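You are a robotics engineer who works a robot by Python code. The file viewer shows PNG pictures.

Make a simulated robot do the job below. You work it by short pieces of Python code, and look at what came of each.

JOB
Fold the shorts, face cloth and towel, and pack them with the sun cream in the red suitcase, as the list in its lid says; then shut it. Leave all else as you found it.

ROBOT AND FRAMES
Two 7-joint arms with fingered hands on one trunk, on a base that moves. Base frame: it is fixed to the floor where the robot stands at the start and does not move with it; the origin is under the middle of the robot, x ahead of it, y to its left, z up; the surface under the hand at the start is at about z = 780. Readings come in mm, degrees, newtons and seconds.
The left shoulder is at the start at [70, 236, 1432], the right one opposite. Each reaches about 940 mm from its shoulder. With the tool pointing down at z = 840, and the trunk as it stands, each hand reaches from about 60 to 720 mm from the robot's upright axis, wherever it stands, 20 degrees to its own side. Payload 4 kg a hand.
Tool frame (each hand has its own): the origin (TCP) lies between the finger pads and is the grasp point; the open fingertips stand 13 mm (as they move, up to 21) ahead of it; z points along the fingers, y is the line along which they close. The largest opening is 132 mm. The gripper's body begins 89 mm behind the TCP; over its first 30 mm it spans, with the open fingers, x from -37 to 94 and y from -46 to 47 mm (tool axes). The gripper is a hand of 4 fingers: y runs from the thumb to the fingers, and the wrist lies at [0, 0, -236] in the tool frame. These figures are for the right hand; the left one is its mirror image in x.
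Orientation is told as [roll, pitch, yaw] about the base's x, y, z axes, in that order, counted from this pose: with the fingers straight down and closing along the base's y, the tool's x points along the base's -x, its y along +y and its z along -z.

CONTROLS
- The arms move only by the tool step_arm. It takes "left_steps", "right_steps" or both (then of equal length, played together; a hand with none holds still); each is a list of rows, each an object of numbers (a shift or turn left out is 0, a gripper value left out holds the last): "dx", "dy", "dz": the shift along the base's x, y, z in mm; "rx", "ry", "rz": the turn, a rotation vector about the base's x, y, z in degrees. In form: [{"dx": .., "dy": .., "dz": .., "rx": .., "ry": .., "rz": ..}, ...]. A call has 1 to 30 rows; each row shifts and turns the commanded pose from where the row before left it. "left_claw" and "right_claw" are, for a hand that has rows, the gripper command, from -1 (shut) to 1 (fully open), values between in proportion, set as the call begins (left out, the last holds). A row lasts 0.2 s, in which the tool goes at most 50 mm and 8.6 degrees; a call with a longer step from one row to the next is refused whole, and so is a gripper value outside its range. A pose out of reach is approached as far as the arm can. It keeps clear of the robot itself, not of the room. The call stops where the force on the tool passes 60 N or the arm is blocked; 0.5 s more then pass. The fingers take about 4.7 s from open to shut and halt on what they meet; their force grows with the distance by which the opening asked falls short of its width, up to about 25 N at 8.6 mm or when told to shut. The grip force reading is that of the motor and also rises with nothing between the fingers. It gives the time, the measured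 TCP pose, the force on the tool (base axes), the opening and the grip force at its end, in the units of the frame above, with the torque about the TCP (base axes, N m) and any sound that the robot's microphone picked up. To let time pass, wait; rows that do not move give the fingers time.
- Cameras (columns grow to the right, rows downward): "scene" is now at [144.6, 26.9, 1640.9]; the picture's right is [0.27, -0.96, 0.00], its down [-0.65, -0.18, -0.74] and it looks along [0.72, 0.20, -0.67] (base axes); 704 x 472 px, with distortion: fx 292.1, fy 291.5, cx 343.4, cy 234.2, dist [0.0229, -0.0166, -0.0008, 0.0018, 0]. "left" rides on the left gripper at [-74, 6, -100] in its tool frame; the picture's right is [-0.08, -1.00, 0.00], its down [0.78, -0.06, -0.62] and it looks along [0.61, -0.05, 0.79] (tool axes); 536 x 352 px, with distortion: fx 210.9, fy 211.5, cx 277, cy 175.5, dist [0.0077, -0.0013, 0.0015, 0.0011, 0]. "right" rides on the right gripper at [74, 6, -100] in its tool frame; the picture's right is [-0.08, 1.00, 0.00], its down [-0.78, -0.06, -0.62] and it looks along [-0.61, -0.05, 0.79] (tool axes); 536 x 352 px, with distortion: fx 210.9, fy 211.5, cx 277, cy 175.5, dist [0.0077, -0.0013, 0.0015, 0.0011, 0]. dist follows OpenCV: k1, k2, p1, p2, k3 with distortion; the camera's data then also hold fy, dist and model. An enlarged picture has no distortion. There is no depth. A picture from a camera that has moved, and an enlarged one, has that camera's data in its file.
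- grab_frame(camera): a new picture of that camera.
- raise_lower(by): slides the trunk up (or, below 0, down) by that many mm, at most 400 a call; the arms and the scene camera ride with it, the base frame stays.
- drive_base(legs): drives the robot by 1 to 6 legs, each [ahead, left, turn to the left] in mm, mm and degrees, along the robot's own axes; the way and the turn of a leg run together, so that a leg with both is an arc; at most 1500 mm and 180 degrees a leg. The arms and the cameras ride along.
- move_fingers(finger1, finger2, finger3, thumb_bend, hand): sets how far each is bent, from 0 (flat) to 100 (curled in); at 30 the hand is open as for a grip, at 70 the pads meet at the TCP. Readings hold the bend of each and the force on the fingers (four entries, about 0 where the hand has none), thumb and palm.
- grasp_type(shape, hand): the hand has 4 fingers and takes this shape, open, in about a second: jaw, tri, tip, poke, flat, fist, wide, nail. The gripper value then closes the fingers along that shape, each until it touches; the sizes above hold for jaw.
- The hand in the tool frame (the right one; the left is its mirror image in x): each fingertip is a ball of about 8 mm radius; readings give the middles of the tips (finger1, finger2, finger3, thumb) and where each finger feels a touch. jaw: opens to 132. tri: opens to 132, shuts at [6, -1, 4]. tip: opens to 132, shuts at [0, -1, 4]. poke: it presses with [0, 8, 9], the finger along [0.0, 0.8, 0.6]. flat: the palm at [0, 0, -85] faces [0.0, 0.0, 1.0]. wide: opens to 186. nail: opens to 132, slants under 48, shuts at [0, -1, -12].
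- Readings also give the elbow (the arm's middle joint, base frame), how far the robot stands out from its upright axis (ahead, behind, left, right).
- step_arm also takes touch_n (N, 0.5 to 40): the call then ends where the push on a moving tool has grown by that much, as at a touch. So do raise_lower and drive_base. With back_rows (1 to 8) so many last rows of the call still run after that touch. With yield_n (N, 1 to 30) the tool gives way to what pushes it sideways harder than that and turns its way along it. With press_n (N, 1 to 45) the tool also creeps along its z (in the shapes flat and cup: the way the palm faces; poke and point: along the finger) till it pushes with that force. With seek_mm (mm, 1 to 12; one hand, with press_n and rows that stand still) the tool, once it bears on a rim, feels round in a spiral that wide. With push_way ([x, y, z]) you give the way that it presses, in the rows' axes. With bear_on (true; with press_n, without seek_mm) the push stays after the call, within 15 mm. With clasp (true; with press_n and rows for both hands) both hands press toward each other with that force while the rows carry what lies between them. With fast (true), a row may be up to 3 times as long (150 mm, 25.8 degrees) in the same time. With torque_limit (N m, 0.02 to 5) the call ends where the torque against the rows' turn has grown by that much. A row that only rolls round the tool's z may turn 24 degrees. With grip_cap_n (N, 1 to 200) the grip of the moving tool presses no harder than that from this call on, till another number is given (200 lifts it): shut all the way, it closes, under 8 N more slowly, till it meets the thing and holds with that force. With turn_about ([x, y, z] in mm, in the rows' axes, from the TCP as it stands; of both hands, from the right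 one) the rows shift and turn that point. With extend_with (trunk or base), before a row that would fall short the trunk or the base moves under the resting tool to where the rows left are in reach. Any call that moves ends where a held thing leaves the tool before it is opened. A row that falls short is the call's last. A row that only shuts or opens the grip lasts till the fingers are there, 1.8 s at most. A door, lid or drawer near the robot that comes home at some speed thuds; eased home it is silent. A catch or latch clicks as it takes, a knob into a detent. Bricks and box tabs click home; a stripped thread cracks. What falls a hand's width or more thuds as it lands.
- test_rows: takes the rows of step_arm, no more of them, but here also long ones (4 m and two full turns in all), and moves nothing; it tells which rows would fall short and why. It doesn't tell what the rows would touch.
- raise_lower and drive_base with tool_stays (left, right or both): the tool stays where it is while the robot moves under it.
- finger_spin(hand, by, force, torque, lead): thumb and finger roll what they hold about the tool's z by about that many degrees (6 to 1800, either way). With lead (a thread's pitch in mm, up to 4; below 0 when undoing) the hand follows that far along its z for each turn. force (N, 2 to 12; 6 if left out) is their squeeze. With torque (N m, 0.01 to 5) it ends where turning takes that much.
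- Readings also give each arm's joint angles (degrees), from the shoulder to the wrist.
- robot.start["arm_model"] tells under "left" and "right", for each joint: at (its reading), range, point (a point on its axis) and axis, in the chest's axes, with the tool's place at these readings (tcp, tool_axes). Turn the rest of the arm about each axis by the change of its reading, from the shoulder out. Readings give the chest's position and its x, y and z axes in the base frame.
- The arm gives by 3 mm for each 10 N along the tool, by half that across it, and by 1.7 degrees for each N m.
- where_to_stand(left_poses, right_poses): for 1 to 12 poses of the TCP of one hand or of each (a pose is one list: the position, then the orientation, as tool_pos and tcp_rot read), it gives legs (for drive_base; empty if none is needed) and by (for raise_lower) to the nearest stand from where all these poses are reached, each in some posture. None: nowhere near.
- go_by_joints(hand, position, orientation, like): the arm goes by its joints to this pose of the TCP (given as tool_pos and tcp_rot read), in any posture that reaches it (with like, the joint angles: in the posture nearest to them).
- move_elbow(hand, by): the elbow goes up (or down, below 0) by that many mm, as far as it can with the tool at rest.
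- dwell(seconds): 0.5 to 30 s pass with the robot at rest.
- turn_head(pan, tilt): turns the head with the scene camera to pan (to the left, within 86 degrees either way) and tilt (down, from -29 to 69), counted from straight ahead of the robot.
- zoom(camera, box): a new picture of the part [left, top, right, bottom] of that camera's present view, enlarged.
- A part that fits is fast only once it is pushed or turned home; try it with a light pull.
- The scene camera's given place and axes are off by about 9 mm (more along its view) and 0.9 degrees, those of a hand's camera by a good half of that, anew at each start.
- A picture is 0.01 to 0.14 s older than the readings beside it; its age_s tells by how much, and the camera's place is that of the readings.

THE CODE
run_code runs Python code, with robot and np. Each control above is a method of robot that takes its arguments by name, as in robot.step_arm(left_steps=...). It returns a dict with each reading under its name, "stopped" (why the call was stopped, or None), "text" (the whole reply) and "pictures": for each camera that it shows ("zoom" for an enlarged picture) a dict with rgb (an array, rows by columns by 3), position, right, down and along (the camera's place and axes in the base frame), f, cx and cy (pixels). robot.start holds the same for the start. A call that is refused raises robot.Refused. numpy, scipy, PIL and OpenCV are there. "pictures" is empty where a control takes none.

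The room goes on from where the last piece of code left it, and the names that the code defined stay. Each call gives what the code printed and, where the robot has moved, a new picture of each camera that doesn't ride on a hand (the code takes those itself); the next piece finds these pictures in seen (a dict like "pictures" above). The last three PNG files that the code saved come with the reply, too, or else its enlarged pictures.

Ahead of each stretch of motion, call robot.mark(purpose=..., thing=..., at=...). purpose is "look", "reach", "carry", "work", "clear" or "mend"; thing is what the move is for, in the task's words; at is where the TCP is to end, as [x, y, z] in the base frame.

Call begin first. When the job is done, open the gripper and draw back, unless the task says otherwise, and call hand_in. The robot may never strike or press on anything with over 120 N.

Request:
begin()

```text
The code runs in /workdir/runs/start0.
clock: 0.0
left_tool_pos: [473.5, 297.0, 1307.0]
left_tcp_rot: [0.1, 0.2, -0.5]
left_wrist_force: [0.0, 0.0, 0.0]
left_ft_torque: [0.0, 0.0, 0.0]
left_finger_gap: 131.8
left_grasp_force: 0.1
left_shape: jaw
left_bend: [30.0, 30.0, 30.0, 30.0]
left_finger forces: [0.0, 0.0, 0.0, 0.0, 0.0, 0.1]
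left_fingertips: [[-22.7, 74.1, 5.0], [-0.4, 74.2, 5.0], [23.4, 74.2, 4.2], [0.0, -75.8, 4.3]]
left_joint angles: [-29.4, 137.6, 41.1, 113.0, -73.0, 36.7, -123.2]
left_elbow: [223.0, 454.0, 1655.9]
right_tool_pos: [482.9, -35.6, 986.8]
right_tcp_rot: [0.2, 0.2, 0.2]
right_wrist_force: [0.0, 0.0, 0.0]
right_ft_torque: [0.0, 0.0, 0.0]
right_finger_gap: 131.8
right_grasp_force: 0.0
right_shape: jaw
right_bend: [30.0, 30.0, 30.0, 30.0]
right_finger forces: [0.0, 0.0, 0.0, 0.0, 0.0, 0.1]
right_fingertips: [[23.2, 74.2, 5.6], [-0.2, 74.1, 5.1], [-23.0, 74.5, 4.4], [0.7, -74.9, 3.7]]
right_joint angles: [12.4, -7.6, -23.0, 100.4, -4.2, -114.7, -62.3]
right_elbow: [171.8, -177.1, 1102.9]
trunk travel left (down, up): [-911.0, 29.0]
robot x, y, heading: [1.2, -0.5, 0.2]
stands out: [570.0, 290.0, 540.0, 300.0]
chest position: [4.1, 1.9, 1431.2]
chest axes: [[1.0, 0.0, -0.0029], [0.0, 1.0, -0.0013], [0.0029, 0.0013, 1.0]]
head pan, tilt: [15.4, 41.8]
at 0 s; pictures: scene
```

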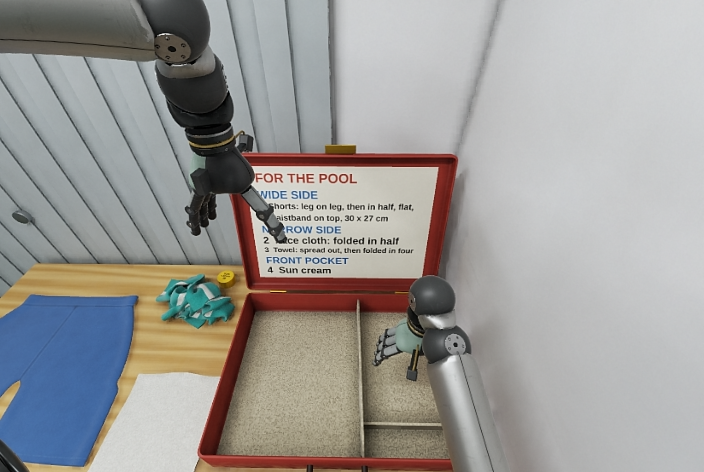

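```python
import numpy as np, cv2, json
from PIL import Image
print(robot.start.keys())
for k,v in robot.start.items():
    if k not in ('pictures',): print(k, v)
p=robot.start['pictures']['scene']
print({k:v for k,v in p.items() if k!='rgb'})
z=robot.zoom(camera='scene',box=[230,140,470,300])
print({k:v for k,v in z['pictures']['zoom'].items() if k!='rgb'}, z['pictures']['zoom']['rgb'].shape)
z=robot.zoom(camera='scene',box=[0,240,260,472])
```

```text
dict_keys(['stopped', 'text', 'clock', 'left_tool_pos', 'left_tcp_rot', 'left_wrist_force', 'left_ft_torque', 'left_finger_gap', 'left_grasp_force', 'left_shape', 'left_bend', 'left_finger forces', 'left_fingertips', 'left_joint angles', 'left_elbow', 'right_tool_pos', 'right_tcp_rot', 'right_wrist_force', 'right_ft_torque', 'right_finger_gap', 'right_grasp_force', 'right_shape', 'right_bend', 'right_finger forces', 'right_fingertips', 'right_joint angles', 'right_elbow', 'trunk travel left (down, up)', 'robot x, y, heading', 'stands out', 'chest position', 'chest axes', 'head pan, tilt', 'pictures', 'arm_model'])
stopped None
text clock: 0.0
left_tool_pos: [473.5, 297.0, 1307.0]
left_tcp_rot: [0.1, 0.2, -0.5]
left_wrist_force: [0.0, 0.0, 0.0]
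left_ft_torque: [0.0, 0.0, 0.0]
left_finger_gap: 131.8
left_grasp_force: 0.1
left_shape: jaw
left_bend: [30.0, 30.0, 30.0, 30.0]
left_finger forces: [0.0, 0.0, 0.0, 0.0, 0.0, 0.1]
left_fingertips: [[-22.7, 74.1, 5.0], [-0.4, 74.2, 5.0], [23.4, 74.2, 4.2], [0.0, -75.8, 4.3]]
left_joint angles: [-29.4, 137.6, 41.1, 113.0, -73.0, 36.7, -123.2]
left_elbow: [223.0, 454.0, 1655.9]
right_tool_pos: [482.9, -35.6, 986.8]
right_tcp_rot: [0.2, 0.2, 0.2]
right_wrist_force: [0.0, 0.0, 0.0]
right_ft_torque: [0.0, 0.0, 0.0]
right_finger_gap: 131.8
right_grasp_force: 0.0
right_shape: jaw
right_bend: [30.0, 30.0, 30.0, 30.0]
right_finger forces: [0.0, 0.0, 0.0, 0.0, 0.0, 0.1]
right_fingertips: [[23.2, 74.2, 5.6], [-0.2, 74.1, 5.1], [-23.0, 74.5, 4.4], [0.7, -74.9, 3.7]]
right_joint angles: [12.4, -7.6, -23.0, 100.4, -4.2, -114.7, -62.3]
right_elbow: [171.8, -177.1, 1102.9]
trunk travel left (down, up): [-911.0, 29.0]
robot x, y, heading: [1.2, -0.5, 0.2]
stands out: [570.0, 290.0, 540.0, 300.0]
chest position: [4.1, 1.9, 1431.2]
chest axes: [[1.0, 0.0, -0.0029], [0.0, 1.0, -0.0013], [0.0029, 0.0013, 1.0]]
head pan, tilt: [15.4, 41.8]
clock 0.0
left_tool_pos [473.5, 297.0, 1307.0]
left_tcp_rot [0.1, 0.2, -0.5]
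left_wrist_force [0.0, 0.0, 0.0]
left_ft_torque [0.0, 0.0, 0.0]
left_finger_gap 131.8
left_grasp_force 0.1
left_shape jaw
left_bend [30.0, 30.0, 30.0, 30.0]
left_finger forces [0.0, 0.0, 0.0, 0.0, 0.0, 0.1]
left_fingertips [[-22.7, 74.1, 5.0], [-0.4, 74.2, 5.0], [23.4, 74.2, 4.2], [0.0, -75.8, 4.3]]
left_joint angles [-29.4, 137.6, 41.1, 113.0, -73.0, 36.7, -123.2]
left_elbow [223.0, 454.0, 1655.9]
right_tool_pos [482.9, -35.6, 986.8]
right_tcp_rot [0.2, 0.2, 0.2]
right_wrist_force [0.0, 0.0, 0.0]
right_ft_torque [0.0, 0.0, 0.0]
right_finger_gap 131.8
right_grasp_force 0.0
right_shape jaw
right_bend [30.0, 30.0, 30.0, 30.0]
right_finger forces [0.0, 0.0, 0.0, 0.0, 0.0, 0.1]
right_fingertips [[23.2, 74.2, 5.6], [-0.2, 74.1, 5.1], [-23.0, 74.5, 4.4], [0.7, -74.9, 3.7]]
right_joint angles [12.4, -7.6, -23.0, 100.4, -4.2, -114.7, -62.3]
right_elbow [171.8, -177.1, 1102.9]
trunk travel left (down, up) [-911.0, 29.0]
robot x, y, heading [1.2, -0.5, 0.2]
stands out [570.0, 290.0, 540.0, 300.0]
chest position [4.1, 1.9, 1431.2]
chest axes [[1.0, 0.0, -0.0029], [0.0, 1.0, -0.0013], [0.0029, 0.0013, 1.0]]
head pan, tilt [15.4, 41.8]
arm_model {'left': {'at': [-29.4, 137.65, 41.08, 112.99, -73.03, 36.71, -123.15], 'range': [[-66.0, 170.0], [-23.0, 147.0], [-147.0, 147.0], [2.0, 144.0], [-84.0, 84.0], [-115.0, 115.0], [-172.0, 172.0]], 'point': [[65.9, 160.5, 0.7], [65.9, 233.7, 0.8], [103.5, 303.8, 68.1], [218.7, 452.2, 225.6], [425.7, 266.8, 178.4], [465.4, 292.4, 115.7], [465.5, 292.7, 60.7]], 'axis': [[0.0, -1.0, -0.0013], [0.8726, 0.0006, -0.4884], [-0.3609, -0.6729, -0.6457], [0.3255, 0.558, -0.7634], [-0.6736, -0.4297, -0.6013], [-0.5397, 0.8419, 0.0029], [-0.0022, -0.0049, 1.0]], 'slides': [False, False, False, False, False, False, False], 'tcp': [465.9, 293.6, -120.7], 'tool_axes':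 [[-1.0, 0.0086, -0.0022], [0.0086, 1.0, 0.0049], [0.0022, 0.0049, -1.0]]}, 'right': {'at': [12.39, -7.62, -23.0, 100.36, -4.19, -114.71, -62.3], 'range': [[-66.0, 170.0], [-23.0, 147.0], [-147.0, 147.0], [2.0, 144.0], [-84.0, 84.0], [-115.0, 115.0], [-172.0, 172.0]], 'point': [[65.9, -164.1, 0.3], [65.9, -237.3, 0.2], [88.4, -223.4, -100.6], [168.6, -178.7, -327.9], [413.9, -72.5, -238.4], [476.9, -39.3, -205.3], [477.0, -39.0, -260.3]], 'axis': [[0.0, -1.0, -0.0013], [-0.9761, 0.0003, -0.2174], [0.2155, 0.1338, -0.9673], [0.4079, -0.9124, -0.0353], [0.3716, 0.2012, -0.9064], [0.4677, -0.8839, -0.0044], [0.0022, 0.0062, -1.0]], 'slides': [False, False, False, False, False, False, False], 'tcp': [477.4, -37.9, -441.6], 'tool_axes': [[-1.0, -0.0031, -0.0022], [-0.0031, 1.0, 0.0062], [0.0022, 0.0062, -1.0]]}}
{'position': array([ 144.6,   26.9, 1640.9]), 'right': array([ 2.656e-01, -9.641e-01,  5.000e-04]), 'down': array([-0.6452, -0.1781, -0.743 ]), 'along': array([ 0.7164,  0.1971, -0.6693]), 'f': 292.1, 'cx': 343.4, 'cy': 234.2, 'fy': 291.5, 'dist': array([ 0.0229, -0.0166, -0.0008,  0.0018,  0.    ]), 'model': 'radial', 'age_s': 0.046}
{'position': array([ 144.6,   26.9, 1640.9]), 'right': array([ 2.656e-01, -9.641e-01,  5.000e-04]), 'down': array([-0.6452, -0.1781, -0.743 ]), 'along': array([ 0.7164,  0.1971, -0.6693]), 'f': 860.0, 'cx': 333.5, 'cy': 278.1, 'age_s': 0.046} (474, 704, 3)
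at 0 s; pictures: 002_zoom.png, 003_zoom.png
```

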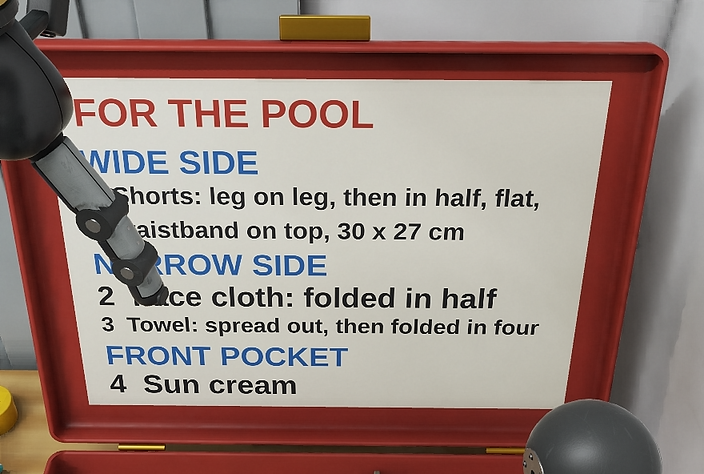

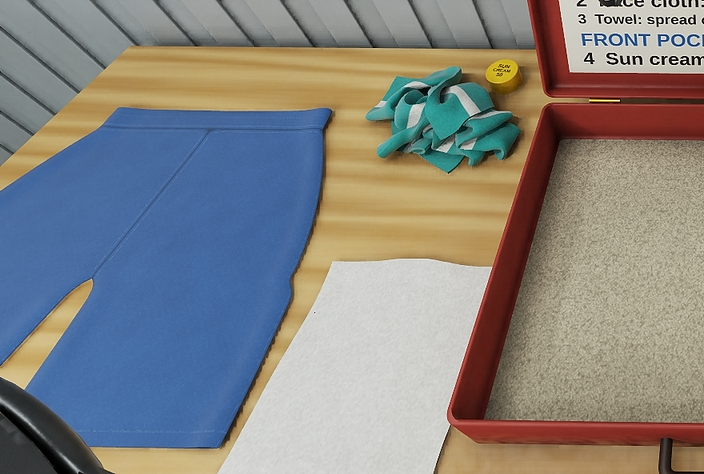

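```python
import os, pickle
def ray(p,u,v):
    if 'dist' in p:
        K=np.array([[p['f'],0,p['cx']],[0,p.get('fy',p['f']),p['cy']],[0,0,1]])
        xy=cv2.undistortPoints(np.array([[[u,v]]],float),K,np.array(p['dist']))[0,0]
    else:
        xy=np.array([(u-p['cx'])/p['f'],(v-p['cy'])/p['f']])
    d=np.array(p['along'])+xy[0]*np.array(p['right'])+xy[1]*np.array(p['down'])
    return np.array(p['position']),d/np.linalg.norm(d)
def hit(p,u,v,z=780):
    o,d=ray(p,u,v); return o+d*(z-o[2])/d[2]
def proj(p,X):
    X=np.atleast_2d(np.array(X,float))-np.array(p['position'])
    c=np.stack([X@np.array(p['right']),X@np.array(p['down']),X@np.array(p['along'])],1)
    x=c[:,0]/c[:,2]; y=c[:,1]/c[:,2]
    if 'dist' in p:
        k1,k2,p1,p2,k3=p['dist']; r2=x*x+y*y; f=1+k1*r2+k2*r2*r2
        x,y=x*f+2*p1*x*y+p2*(r2+2*x*x), y*f+p1*(r2+2*y*y)+2*p2*x*y
    return np.stack([p['f']*x+p['cx'],p.get('fy',p['f'])*y+p['cy']],1)
def tri(rays):
    A=np.zeros((3,3));b=np.zeros(3)
    for o,d in rays:
        M=np.eye(3)-np.outer(d,d);A+=M;b+=M@o
    X=np.linalg.solve(A,b)
    return X,[float(np.linalg.norm((np.eye(3)-np.outer(d,d))@(X-o))) for o,d in rays]
def save(p,name,s=1):
    im=Image.fromarray(p['rgb'] if isinstance(p,dict) else p)
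    if s!=1: im=im.resize((int(im.width*s),int(im.height*s)),Image.LANCZOS)
    im.save(name)
def zoom(box,cam='scene'):
    return robot.zoom(camera=cam,box=[float(b) for b in box])['pictures']['zoom']
def grab(cam='scene'):
    return robot.grab_frame(camera=cam)['pictures'][cam]
S0=robot.start['pictures']['scene']
# keep zoom tiles of the first view
Z0=[zoom([x,y,x+234,y+157]) for y in (140,227,315) for x in (0,117,234,)]
L0=grab('left');R0=grab('right')
robot.mark(purpose='look',thing='shorts, face cloth and towel on the table',at=[473.5,297,1307])
r=robot.turn_head(pan=45,tilt=58)
S1=grab()
save(L0,'L0.png',1.5);save(R0,'R0.png',1.5);save(S1,'S1.png',2)
```

```text
at 1 s; pictures: scene, L0.png, R0.png, S1.png
```

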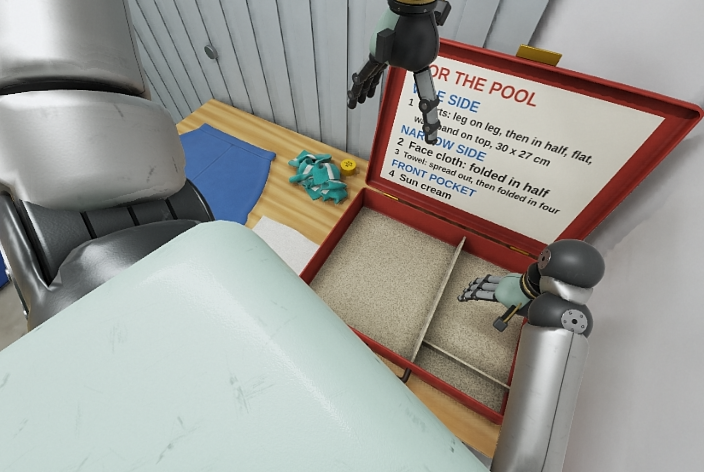

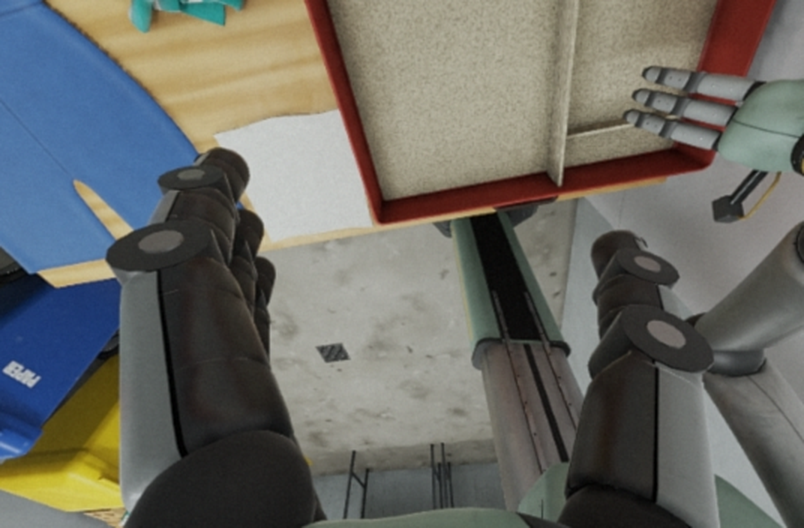

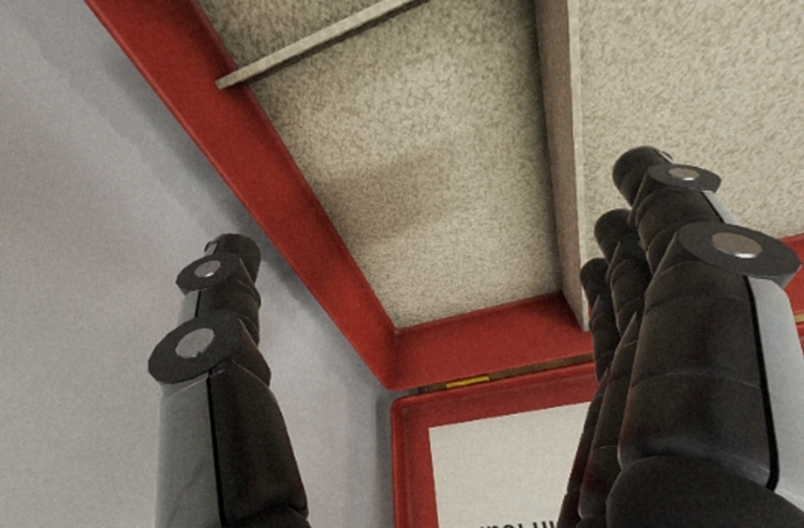

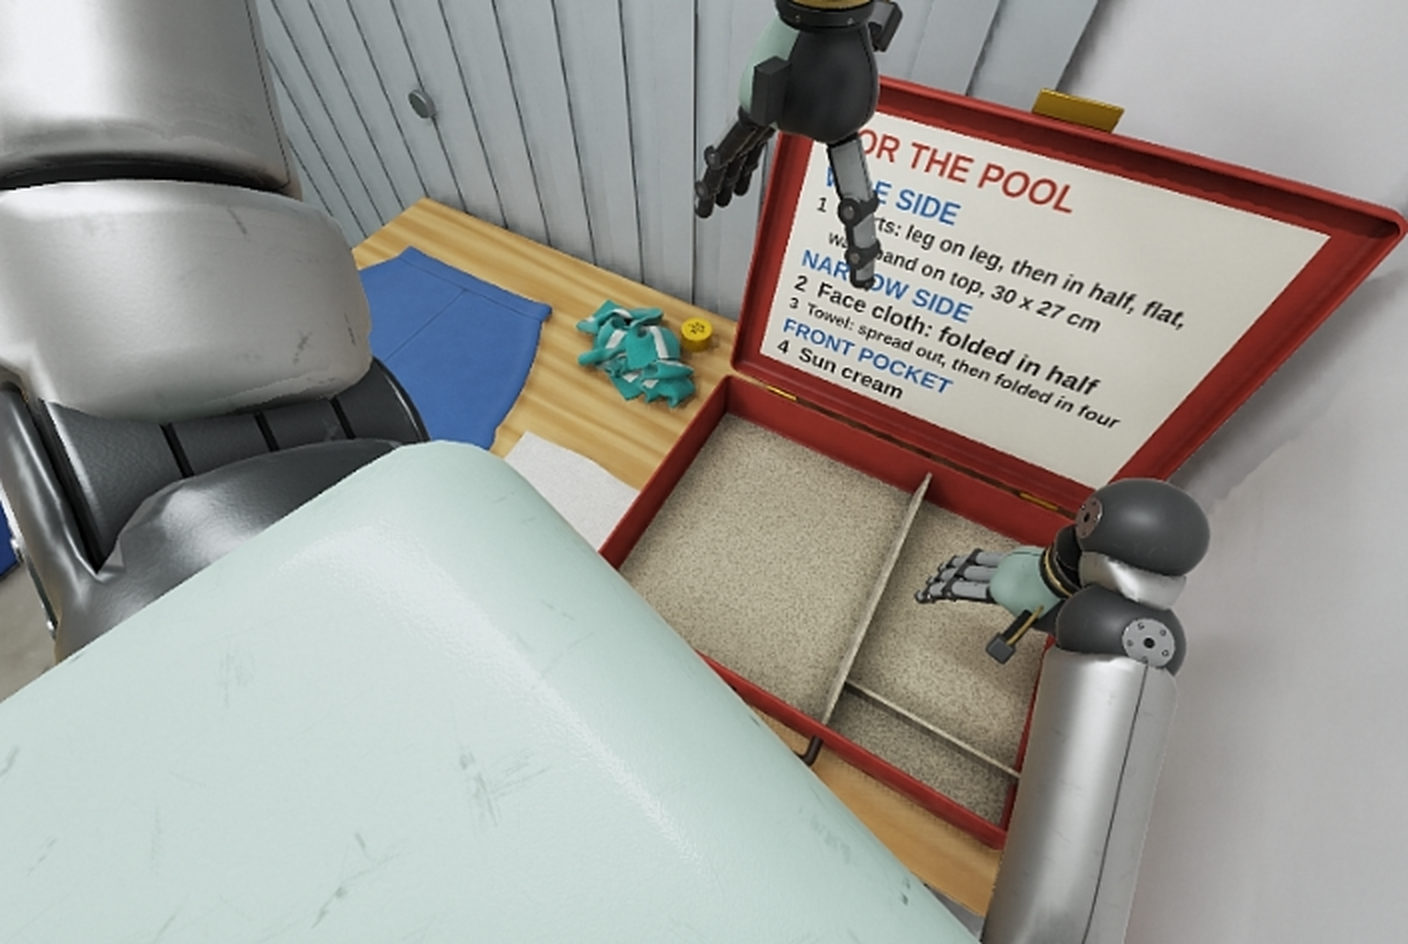

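```python
def ortho(p,xr,yr,z=780,s=1.0,grid=100,name=None):
    # image: up = +x, left = +y ; s px per mm
    H=int((xr[1]-xr[0])*s);W=int((yr[1]-yr[0])*s)
    X=xr[1]-(np.arange(H)+.5)/s; Y=yr[1]-(np.arange(W)+.5)/s
    XX,YY=np.meshgrid(X,Y,indexing='ij')
    P=np.stack([XX.ravel(),YY.ravel(),np.full(XX.size,float(z))],1)
    dep=(P-np.array(p['position']))@np.array(p['along'])
    uv=proj(p,P); 
    c=(P-np.array(p['position']))
    rr=np.hypot(c@np.array(p['right']),c@np.array(p['down']))/np.maximum(dep,1e-3)
    uv[(dep<=0)|(rr>1.8)]=-10
    im=cv2.remap(p['rgb'],uv[:,0].reshape(H,W).astype(np.float32),uv[:,1].reshape(H,W).astype(np.float32),cv2.INTER_CUBIC)
    im=np.ascontiguousarray(im)
    if grid: drawgrid(im,xr,yr,s,grid)
    if name: Image.fromarray(im).save(name)
    return im
def drawgrid(im,xr,yr,s,grid):
    H,W=im.shape[:2]
    ov=im.copy()
    for x in range(int(np.ceil(xr[0]/grid))*grid,int(xr[1])+1,grid):
        r=int((xr[1]-x)*s); cv2.line(ov,(0,r),(W,r),(255,0,255),1)
    for y in range(int(np.ceil(yr[0]/grid))*grid,int(yr[1])+1,grid):
        c=int((yr[1]-y)*s); cv2.line(ov,(c,0),(c,H),(255,0,255),1)
    im[:]=cv2.addWeighted(im,.65,ov,.35,0)
    for x in range(int(np.ceil(xr[0]/grid))*grid,int(xr[1])+1,grid):
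        r=int((xr[1]-x)*s); cv2.putText(im,str(x),(2,r-2),0,.4,(255,255,0),1)
    for y in range(int(np.ceil(yr[0]/grid))*grid,int(yr[1])+1,grid):
        c=int((yr[1]-y)*s); cv2.putText(im,str(y),(c+2,12),0,.4,(255,255,0),1)
ortho(S0,(0,1300),(-400,1500),s=.7,name='o0.png')
ortho(L0,(0,1300),(-400,1500),s=.7,name='o1.png')
ortho(S1,(0,1300),(-400,1500),s=.7,name='o2.png');
```

```text
at 1 s; pictures: o0.png, o1.png, o2.png
```

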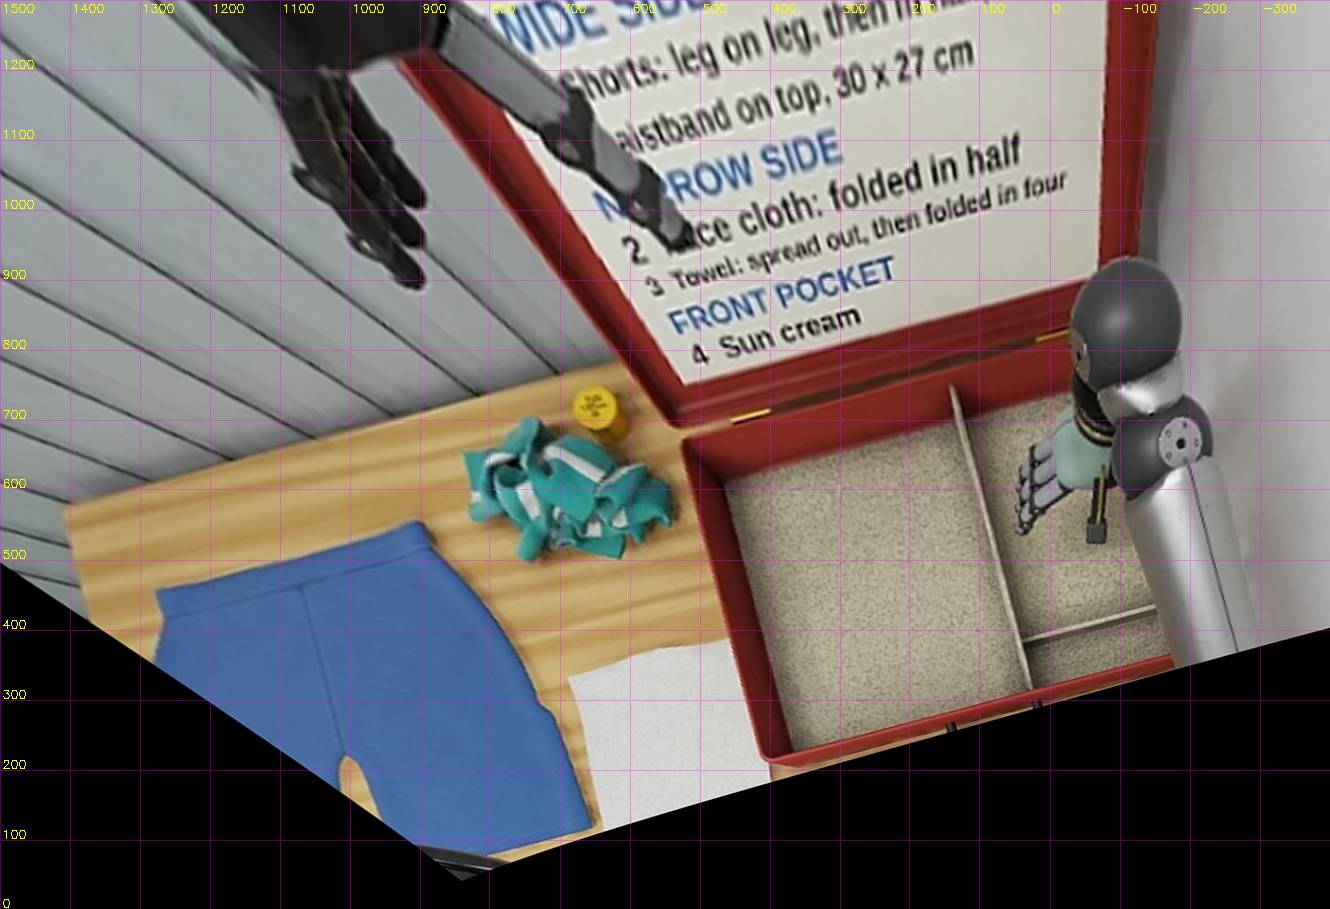

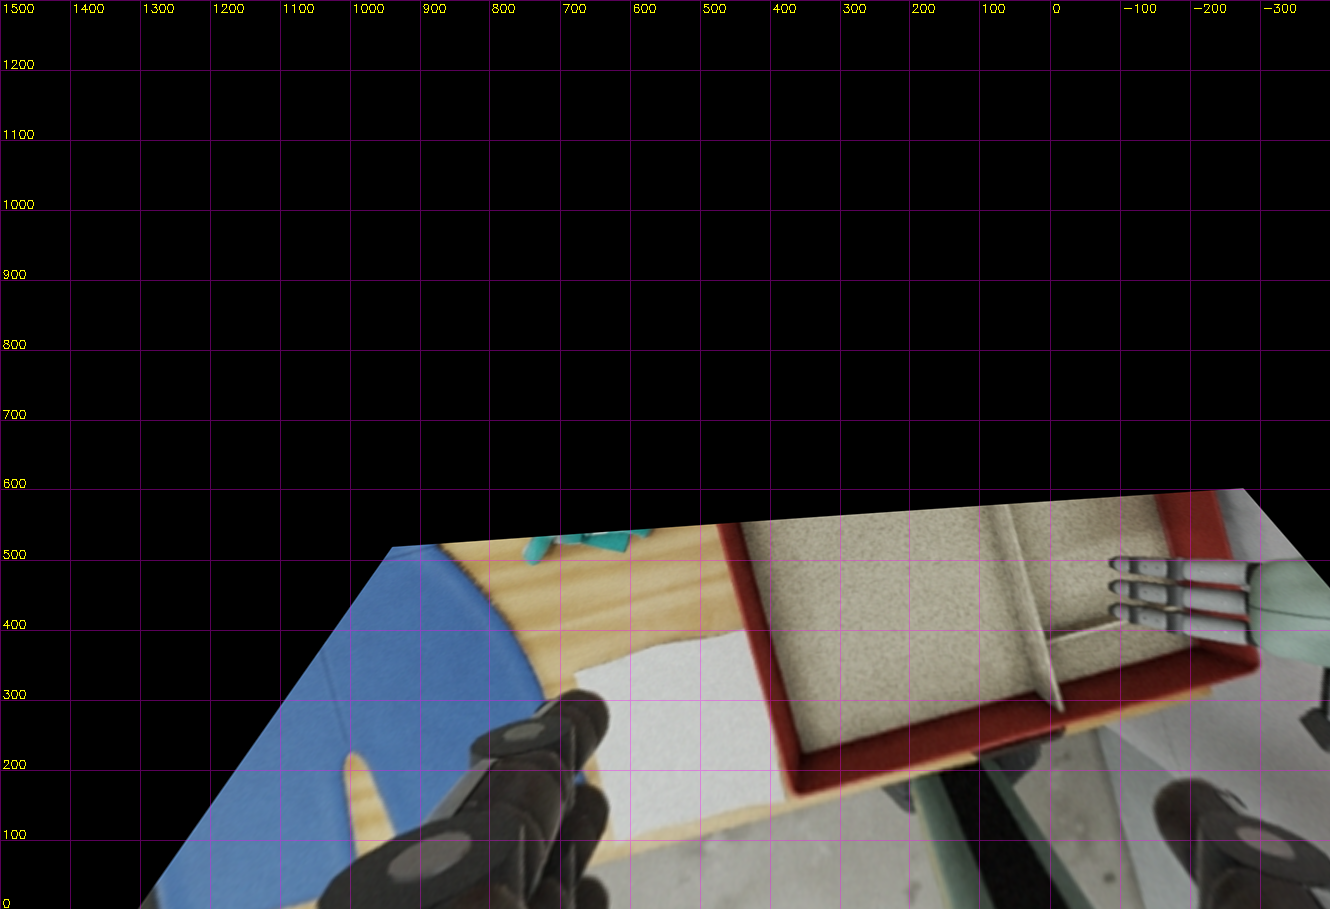

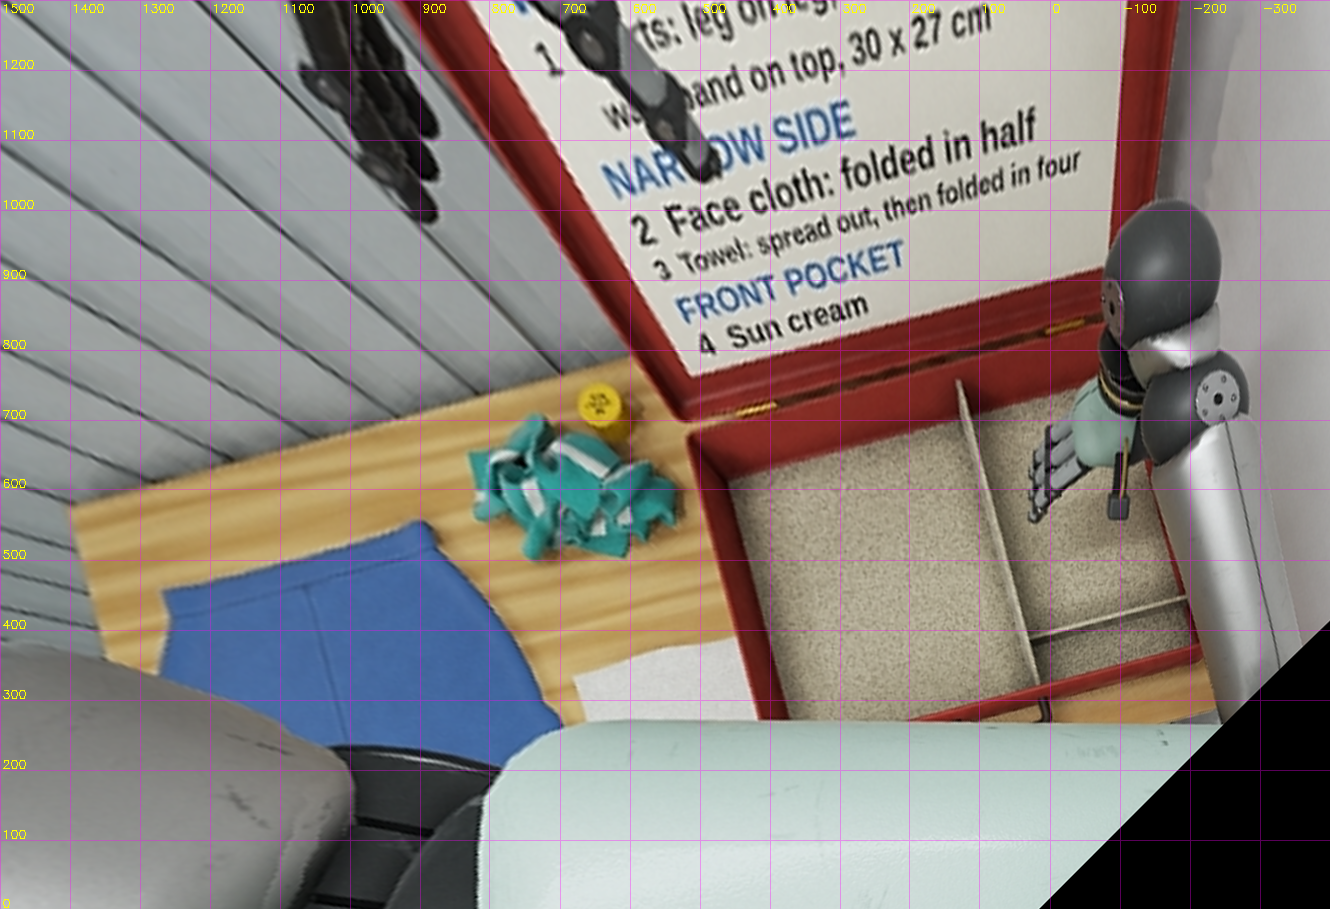

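```python
La=zoom([0,130,200,352],'left'); Lb=zoom([150,130,400,352],'left')
Sa=zoom([0,170,150,380])
for nm,(u,v) in dict(blue_corner=(80,187),blue_c2=(78,228),blue3=(10,308),yel=(77,235),yel2=(78,345),tabcorner=(38,190)).items():
    print(nm,[hit(L0,u,v,z).round() for z in (0,400,600,780)])
print('column',[hit(L0,322,140,z).round() for z in (0,200,400)])
```

```text
blue_corner [array([-816., 1968.,    0.]), array([-429., 1495.,  400.]), array([-235., 1258.,  600.]), array([ -60., 1045.,  780.])]
blue_c2 [array([-1415.,  2279.,     0.]), array([-857., 1717.,  400.]), array([-578., 1436.,  600.]), array([-327., 1184.,  780.])]
blue3 [array([-3674.,  4478.,     0.]), array([-2474.,  3291.,   400.]), array([-1874.,  2698.,   600.]), array([-1334.,  2164.,   780.])]
yel [array([-1541.,  2351.,     0.]), array([-947., 1769.,  400.]), array([-650., 1478.,  600.]), array([-383., 1216.,  780.])]
yel2 [array([-5781.,  4419.,     0.]), array([-3982.,  3249.,   400.]), array([-3083.,  2664.,   600.]), array([-2274.,  2138.,   780.])]
tabcorner [array([-879., 2361.,    0.]), array([-474., 1776.,  400.]), array([-271., 1483.,  600.]), array([ -88., 1220.,  780.])]
column [array([-199.,  -83.,    0.]), array([-93., -28., 200.]), array([ 13.,  27., 400.])]
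at 1 s; pictures: 018_zoom.png, 019_zoom.png, 020_zoom.png
```

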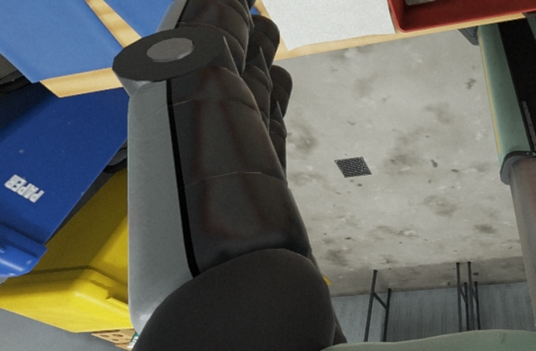

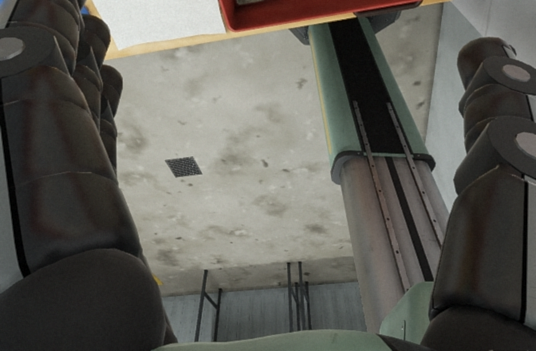

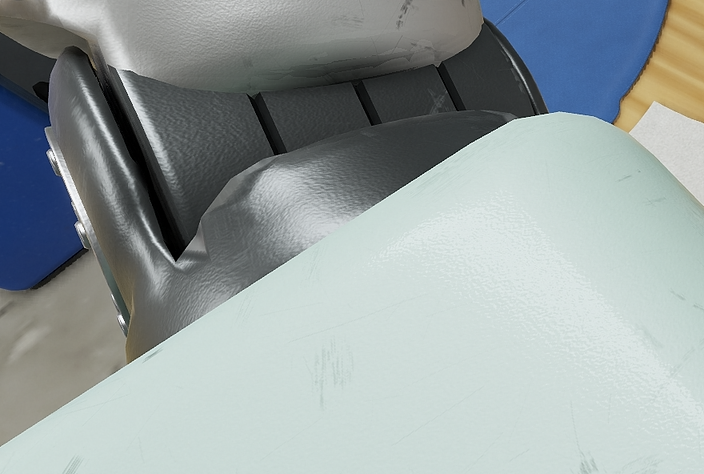

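```python
print('bin foot',hit(Sa,35,288,0).round(),hit(Sa,82,252,0).round())
# far table edge
pts=np.array([hit(S0,u,v) for u,v in [(35,264),(150,264.5),(235,265.5)]]);print(pts.round())
TH=np.radians(14.3)
def RT(): return np.array([[np.cos(TH),-np.sin(TH),0],[np.sin(TH),np.cos(TH),0],[0,0,1]])
def B(p): return RT()@np.array(p,float)
def T(p): return RT().T@np.array(p,float)
def camT(p):
    q=dict(p)
    for k in ('position','right','down','along'): q[k]=T(p[k])
    return q
ortho(camT(S0),(150,1000),(-400,1350),s=.8,name='o0.png')
ortho(camT(S1),(150,1000),(-400,1350),s=.8,name='o1.png')
ortho(camT(L0),(150,1000),(-400,1350),s=.8,name='o2.png');
print(T(hit(Sa,35,288,0)).round())
```

```text
bin foot [-942. 1914.    0.] [-829. 1941.    0.]
[[ 570. 1409.  780.]
 [ 691.  966.  780.]
 [ 775.  642.  780.]]
[-440. 2087.    0.]
at 1 s; pictures: o0.png, o1.png, o2.png
```

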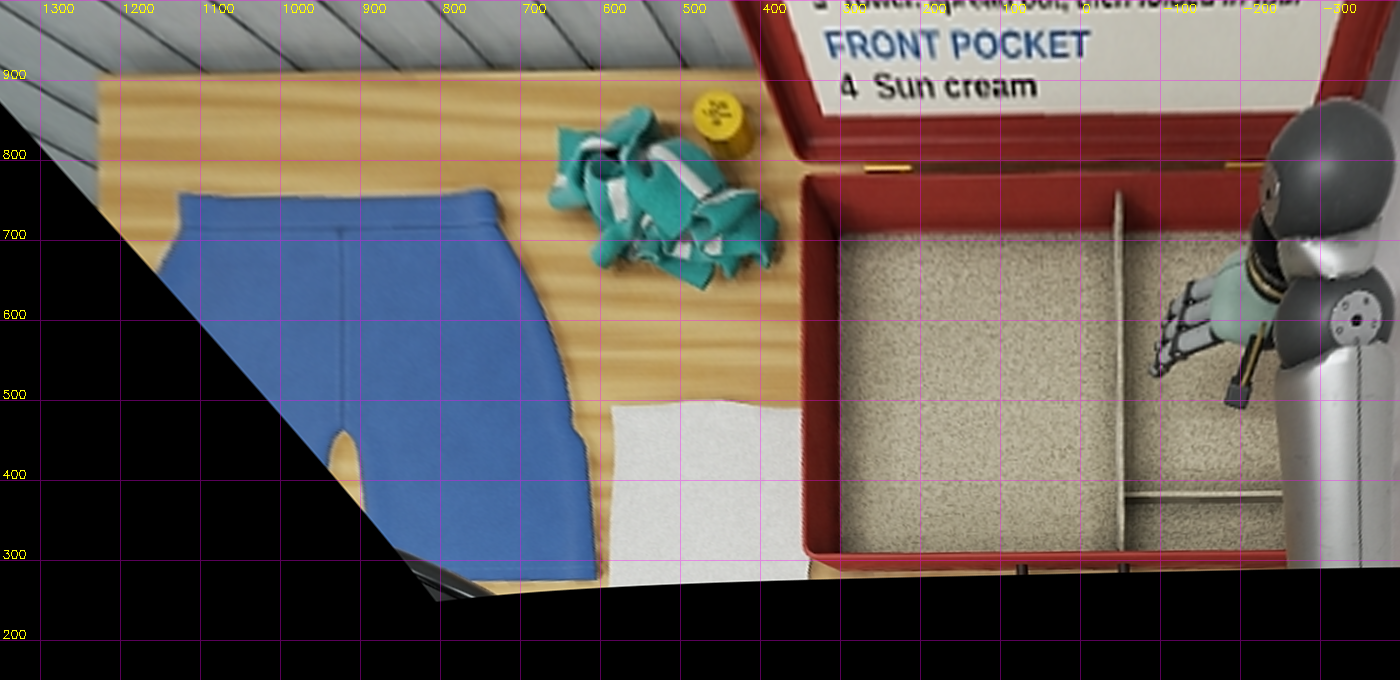

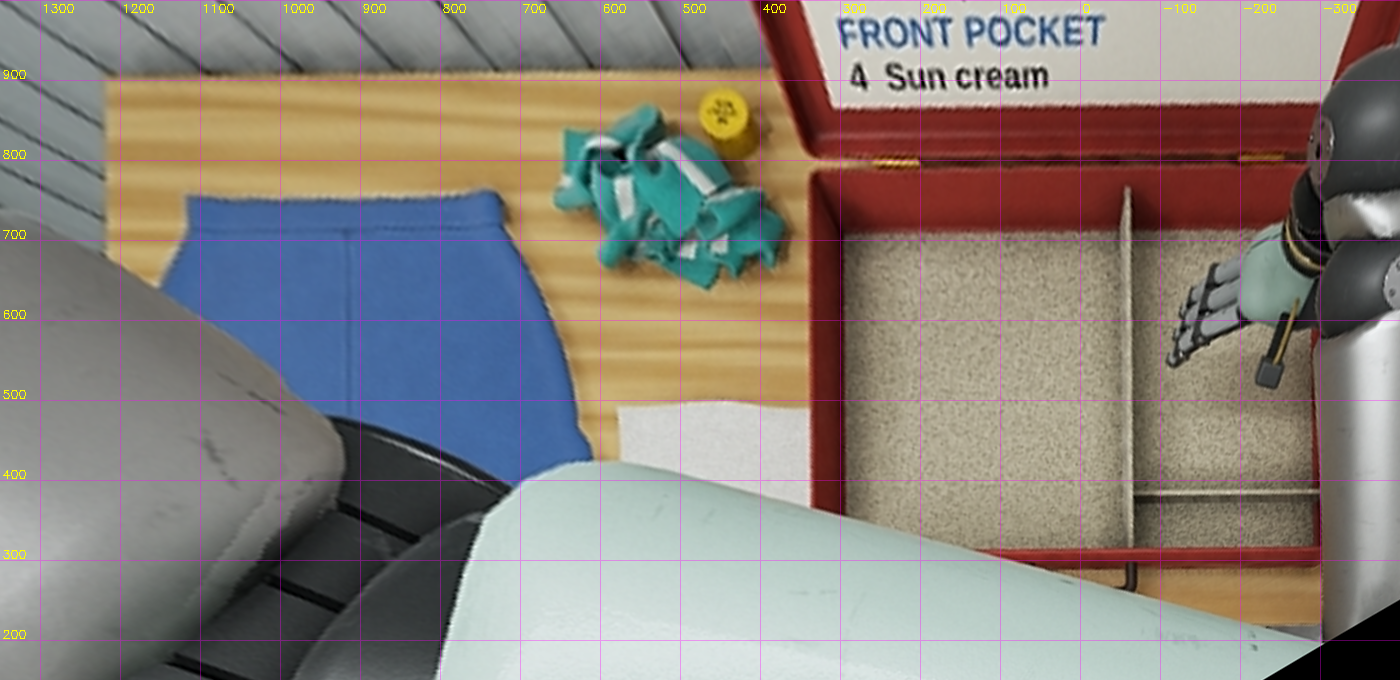

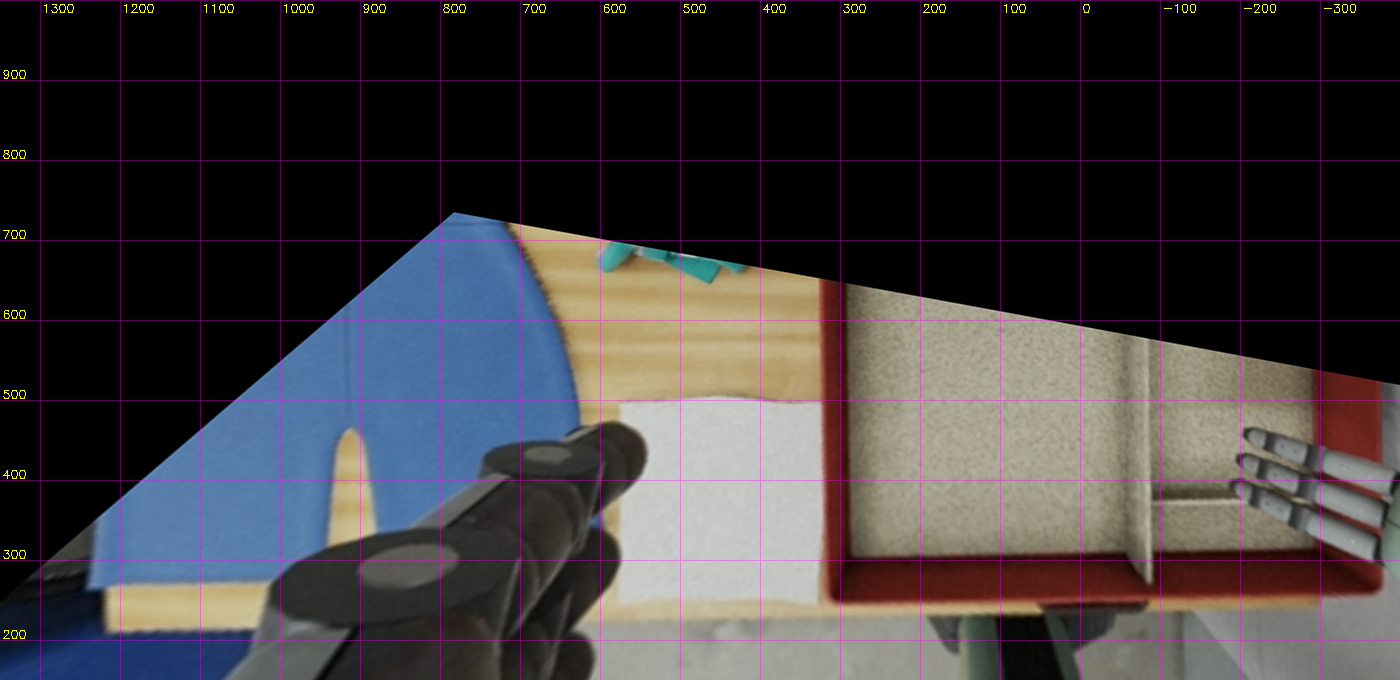

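```python
from scipy.spatial.transform import Rotation as Rot, Slerp
from scipy.optimize import least_squares
AM=robot.start['arm_model']
def rotm(a,t):
    a=np.asarray(a,float);a=a/np.linalg.norm(a);K=np.array([[0,-a[2],a[1]],[a[2],0,-a[0]],[-a[1],a[0],0]])
    return np.eye(3)+np.sin(t)*K+(1-np.cos(t))*K@K
def fk(h,q,full=False):
    m=AM[h];R=np.eye(3);t=np.zeros(3);pts=[];axs=[]
    for i in range(7):
        p=np.array(m['point'][i]);a=np.array(m['axis'][i])
        pts.append(R@p+t);axs.append(R@a)
        Ri=rotm(a,np.radians(q[i]-m['at'][i]))
        t=R@(p-Ri@p)+t;R=R@Ri
    P=R@np.array(m['tcp'])+t;Rt=R@np.array(m['tool_axes']).T
    return (P,Rt,np.array(pts),np.array(axs)) if full else (P,Rt)
R0m=np.diag([-1.,1,-1])
def rpy2R(r): return Rot.from_euler('xyz',r,degrees=True).as_matrix()@R0m
def R2rpy(R): return Rot.from_matrix(R@R0m.T).as_euler('xyz',degrees=True)
def ik(h,P,R,q0,it=60,marg=3):
    rg=np.array(AM[h]['range']);q=np.array(q0,float)
    for k in range(it):
        p,Rt,pts,axs=fk(h,q,True)
        e=np.r_[P-p,200*Rot.from_matrix(R@Rt.T).as_rotvec()]
        if np.linalg.norm(e)<.3:break
        J=np.vstack([np.cross(axs,p-pts).T,200*axs.T])
        w=np.ones(7)
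        for _ in range(2):
            Jw=J*w;dq=w*(Jw.T@np.linalg.solve(Jw@Jw.T+100*np.eye(6),e))
            bad=((q<=rg[:,0]+marg+.01)&(dq<0))|((q>=rg[:,1]-marg-.01)&(dq>0))
            if not bad.any():break
            w[bad]=0
        dq=np.degrees(dq);dq*=min(1,20/max(1e-6,abs(dq).max()))
        q=np.clip(q+dq,rg[:,0]+marg,rg[:,1]-marg)
    return q,np.linalg.norm(e)
for h in ('left','right'):
    P,R,pts,axs=fk(h,np.zeros(7),True);print(h,P.round(),'\n',pts.round(),'\n',axs.round(2),'\n',R.round(2))
r=robot.where_to_stand(left_poses=[list(B([740,1105,790]))+[0,0,104],list(B([740,735,790]))+[0,0,104]],right_poses=[list(B([300,1205,790]))+[0,0,104],list(B([300,630,790]))+[0,0,104]])
print(r)
r=robot.where_to_stand(right_poses=[list(B([740,1105,790]))+[0,0,104],list(B([740,735,790]))+[0,0,104]],left_poses=[list(B([300,1205,790]))+[0,0,104],list(B([300,630,790]))+[0,0,104]])
print(r)
```

```text
left [  69.  235. -942.] 
 [[  66.  160.    1.]
 [  66.  234.    1.]
 [  66.  234. -103.]
 [  98.  234. -346.]
 [  68.  234. -627.]
 [  68.  235. -705.]
 [  68.  235. -760.]] 
 [[ 0. -1. -0.]
 [ 1. -0.  0.]
 [-0. -0.  1.]
 [ 0. -1. -0.]
 [ 1.  0.  0.]
 [ 0. -1. -0.]
 [-0. -0.  1.]] 
 [[-0.  1.  0.]
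 [ 1.  0.  0.]
 [ 0.  0. -1.]]
right [  68. -236. -942.] 
 [[  66. -164.    0.]
 [  66. -237.    0.]
 [  66. -237. -104.]
 [  98. -237. -347.]
 [  68. -237. -627.]
 [  68. -236. -706.]
 [  68. -236. -761.]] 
 [[ 0. -1. -0.]
 [-1.  0. -0.]
 [ 0.  0. -1.]
 [-0. -1. -0.]
 [-1.  0. -0.]
 [ 0. -1. -0.]
 [ 0.  0. -1.]] 
 [[ 0.  1.  0.]
 [ 1. -0.  0.]
 [ 0.  0. -1.]]
{'stopped': None, 'text': 'legs: None\nby: None', 'legs': None, 'by': None, 'pictures': {}}
{'stopped': None, 'text': 'legs: None\nby: None', 'legs': None, 'by': None, 'pictures': {}}
at 1 s; pictures: scene
```

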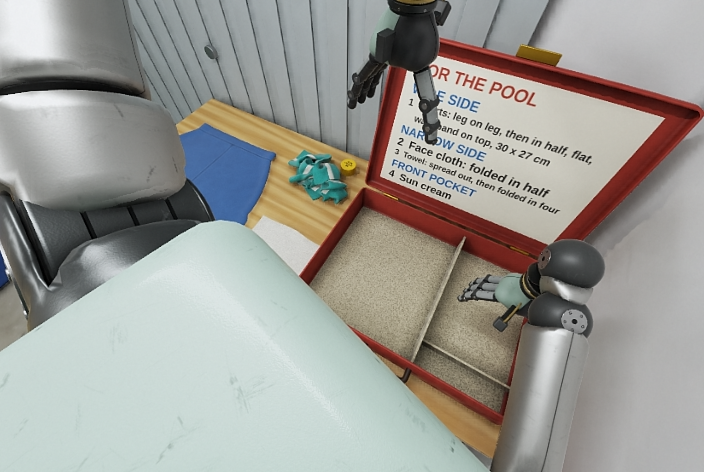

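```python
ST=dict(robot.start)
def upd(r):
    for k,v in r.items():
        if k not in('pictures','text'): ST[k]=v
    return r
def pose(h): return np.array(ST[h+'_tool_pos'],float),rpy2R(ST[h+'_tcp_rot'])
def row(P0,R0,P1,R1):
    d=P1-P0;rv=np.degrees(Rot.from_matrix(R1@R0.T).as_rotvec())
    return dict(dx=float(d[0]),dy=float(d[1]),dz=float(d[2]),rx=float(rv[0]),ry=float(rv[1]),rz=float(rv[2]))
def longrows(h,wps):
    P,R=pose(h);out=[]
    for p,r in wps:
        p=np.array(p,float);out.append(row(P,R,p,r));P,R=p,r
    return out
def ori(yaw=0,rx=0,ry=0):
    return Rot.from_rotvec(np.radians([rx,ry,0])).as_matrix()@rotm([0,0,1],np.radians(yaw))@R0m
for dz in (0,100,200):
  for x in (250,330):
    for y in (100,200,300):
        r=robot.test_rows(right_steps=longrows('right',[([x,-50,790+dz],ori(0)),([x,y,790+dz],ori(0))]))
        print(dz,x,y,r['text'][:300].replace('\n',' | '))
```

```text
0 250 100 every row is in reach | right fingertips at the last pose, as now bent (base frame): [[226.0, 173.0, 786.0], [249.0, 173.0, 786.0], [272.0, 173.0, 786.0], [249.0, 24.0, 787.0]]
0 250 200 right hand would fall short: row 2 (row 2: the arm would meet the robot's body; short by 44.0 mm and 0.0 degrees; the last pose is in reach with the trunk moved by -600.0 mm; with extend_with the robot looks for a place from which the rows are in reach) | right fingertips at the last pose, as now bent
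0 250 300 right hand would fall short: row 2 (row 2: the arm would meet the robot's body; short by 144.0 mm and 0.0 degrees; no clear posture reaches the last pose from here; it does with the base 141.0 mm ahead and 141.0 to the left; with extend_with the robot looks for a place from which the rows are in rea
0 330 100 every row is in reach | right fingertips at the last pose, as now bent (base frame): [[306.0, 173.0, 786.0], [329.0, 173.0, 786.0], [352.0, 173.0, 786.0], [329.0, 24.0, 787.0]]
0 330 200 right hand would fall short: row 2 (row 2: the arm would meet the robot's body; short by 83.0 mm and 0.0 degrees; the last pose is in reach with the trunk moved by -200.0 mm; with extend_with the robot looks for a place from which the rows are in reach) | right fingertips at the last pose, as now bent
0 330 300 right hand would fall short: row 2 (row 2: the arm would meet the robot's body; short by 183.0 mm and 0.0 degrees; no clear posture reaches the last pose from here; it does with the base 0.0 mm ahead and 100.0 to the left and the trunk moved by -300.0; with extend_with the robot looks for a place fr
100 250 100 every row is in reach | right fingertips at the last pose, as now bent (base frame): [[226.0, 173.0, 886.0], [249.0, 173.0, 886.0], [272.0, 173.0, 886.0], [249.0, 24.0, 887.0]]
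100 250 200 right hand would fall short: row 2 (row 2: the arm would meet the robot's body; short by 39.0 mm and 0.0 degrees; the last pose is in reach with the trunk moved by -500.0 mm; with extend_with the robot looks for a place from which the rows are in reach) | right fingertips at the last pose, as now bent
100 250 300 right hand would fall short: row 2 (row 2: the arm would meet the robot's body; short by 139.0 mm and 0.0 degrees; no clear posture reaches the last pose from here; it does with the base 141.0 mm ahead and 141.0 to the left; it does with the tool turned by [30.0, 0.0, 0.0] degrees about the base axe
100 330 100 every row is in reach | right fingertips at the last pose, as now bent (base frame): [[306.0, 173.0, 886.0], [329.0, 173.0, 886.0], [352.0, 173.0, 886.0], [329.0, 24.0, 887.0]]
100 330 200 right hand would fall short: row 2 (row 2: the arm would meet the robot's body; short by 75.0 mm and 0.0 degrees; the last pose is in reach with the trunk moved by -100.0 mm; with extend_with the robot looks for a place from which the rows are in reach) | right fingertips at the last pose, as now bent
100 330 300 right hand would fall short: row 2 (row 2: the arm would meet the robot's body; short by 175.0 mm and 0.0 degrees; no clear posture reaches the last pose from here; it does with the base 0.0 mm ahead and 100.0 to the left and the trunk moved by -150.0; it does with the tool turned by [30.0, 0.0, 0.0
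200 250 100 right hand would fall short: row 1, 2 (row 1: joint 6 at its end (1 is at the shoulder); short by 216.0 mm and 0.0 degrees; another posture of the arm reaches the last pose; with extend_with the robot looks for a place from which the rows are in reach) | right fingertips at the last pose, as now bent 
200 250 200 right hand would fall short: row 1, 2 (row 1: joint 6 at its end (1 is at the shoulder); short by 216.0 mm and 0.0 degrees; the last pose is in reach with the trunk moved by -400.0 mm; with extend_with the robot looks for a place from which the rows are in reach) | right fingertips at the last pose, a
200 250 300 right hand would fall short: row 1, 2 (row 1: joint 6 at its end (1 is at the shoulder); short by 216.0 mm and 0.0 degrees; no clear posture reaches the last pose from here; it does with the base 0.0 mm ahead and 200.0 to the left; it does with the tool turned by [21.0, 21.0, 0.0] degrees about the 
200 330 100 right hand would fall short: row 1, 2 (row 1: joint 6 at its end (1 is at the shoulder); short by 134.0 mm and 0.0 degrees; another posture of the arm reaches the last pose; with extend_with the robot looks for a place from which the rows are in reach) | right fingertips at the last pose, as now bent 
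200 330 200 right hand would fall short: row 1, 2 (row 1: joint 6 at its end (1 is at the shoulder); short by 134.0 mm and 0.0 degrees; another posture of the arm reaches the last pose; with extend_with the robot looks for a place from which the rows are in reach) | right fingertips at the last pose, as now bent 
200 330 300 right hand would fall short: row 1, 2 (row 1: joint 6 at its end (1 is at the shoulder); short by 134.0 mm and 0.0 degrees; no clear posture reaches the last pose from here; it does with the base 0.0 mm ahead and 100.0 to the left and the trunk moved by -150.0; it does with the tool turned by [21.0,
at 1 s; pictures: scene
```

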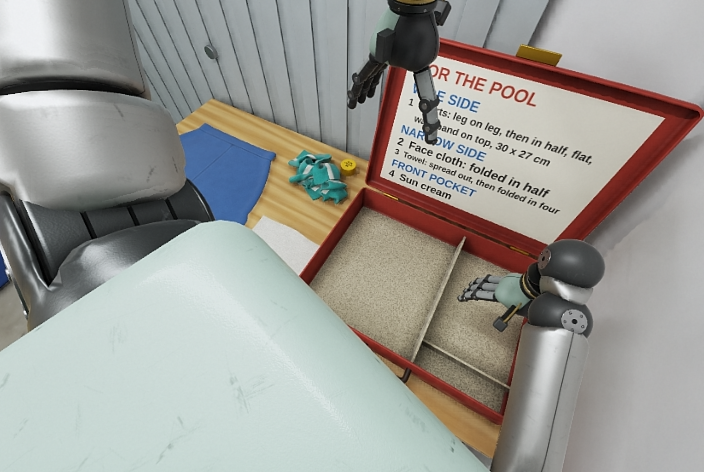

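```python
a=zoom([275,115,395,195],'left'); b=zoom([0,150,100,216],'left'); c=zoom([420,370,573,472],'scene')
print(a['position'],T(a['position']))
```

```text
[ 547.9  302.3 1407.3] [ 605.59152078  157.60269653 1407.3       ]
at 1 s; pictures: 043_zoom.png, 044_zoom.png, 045_zoom.png
```

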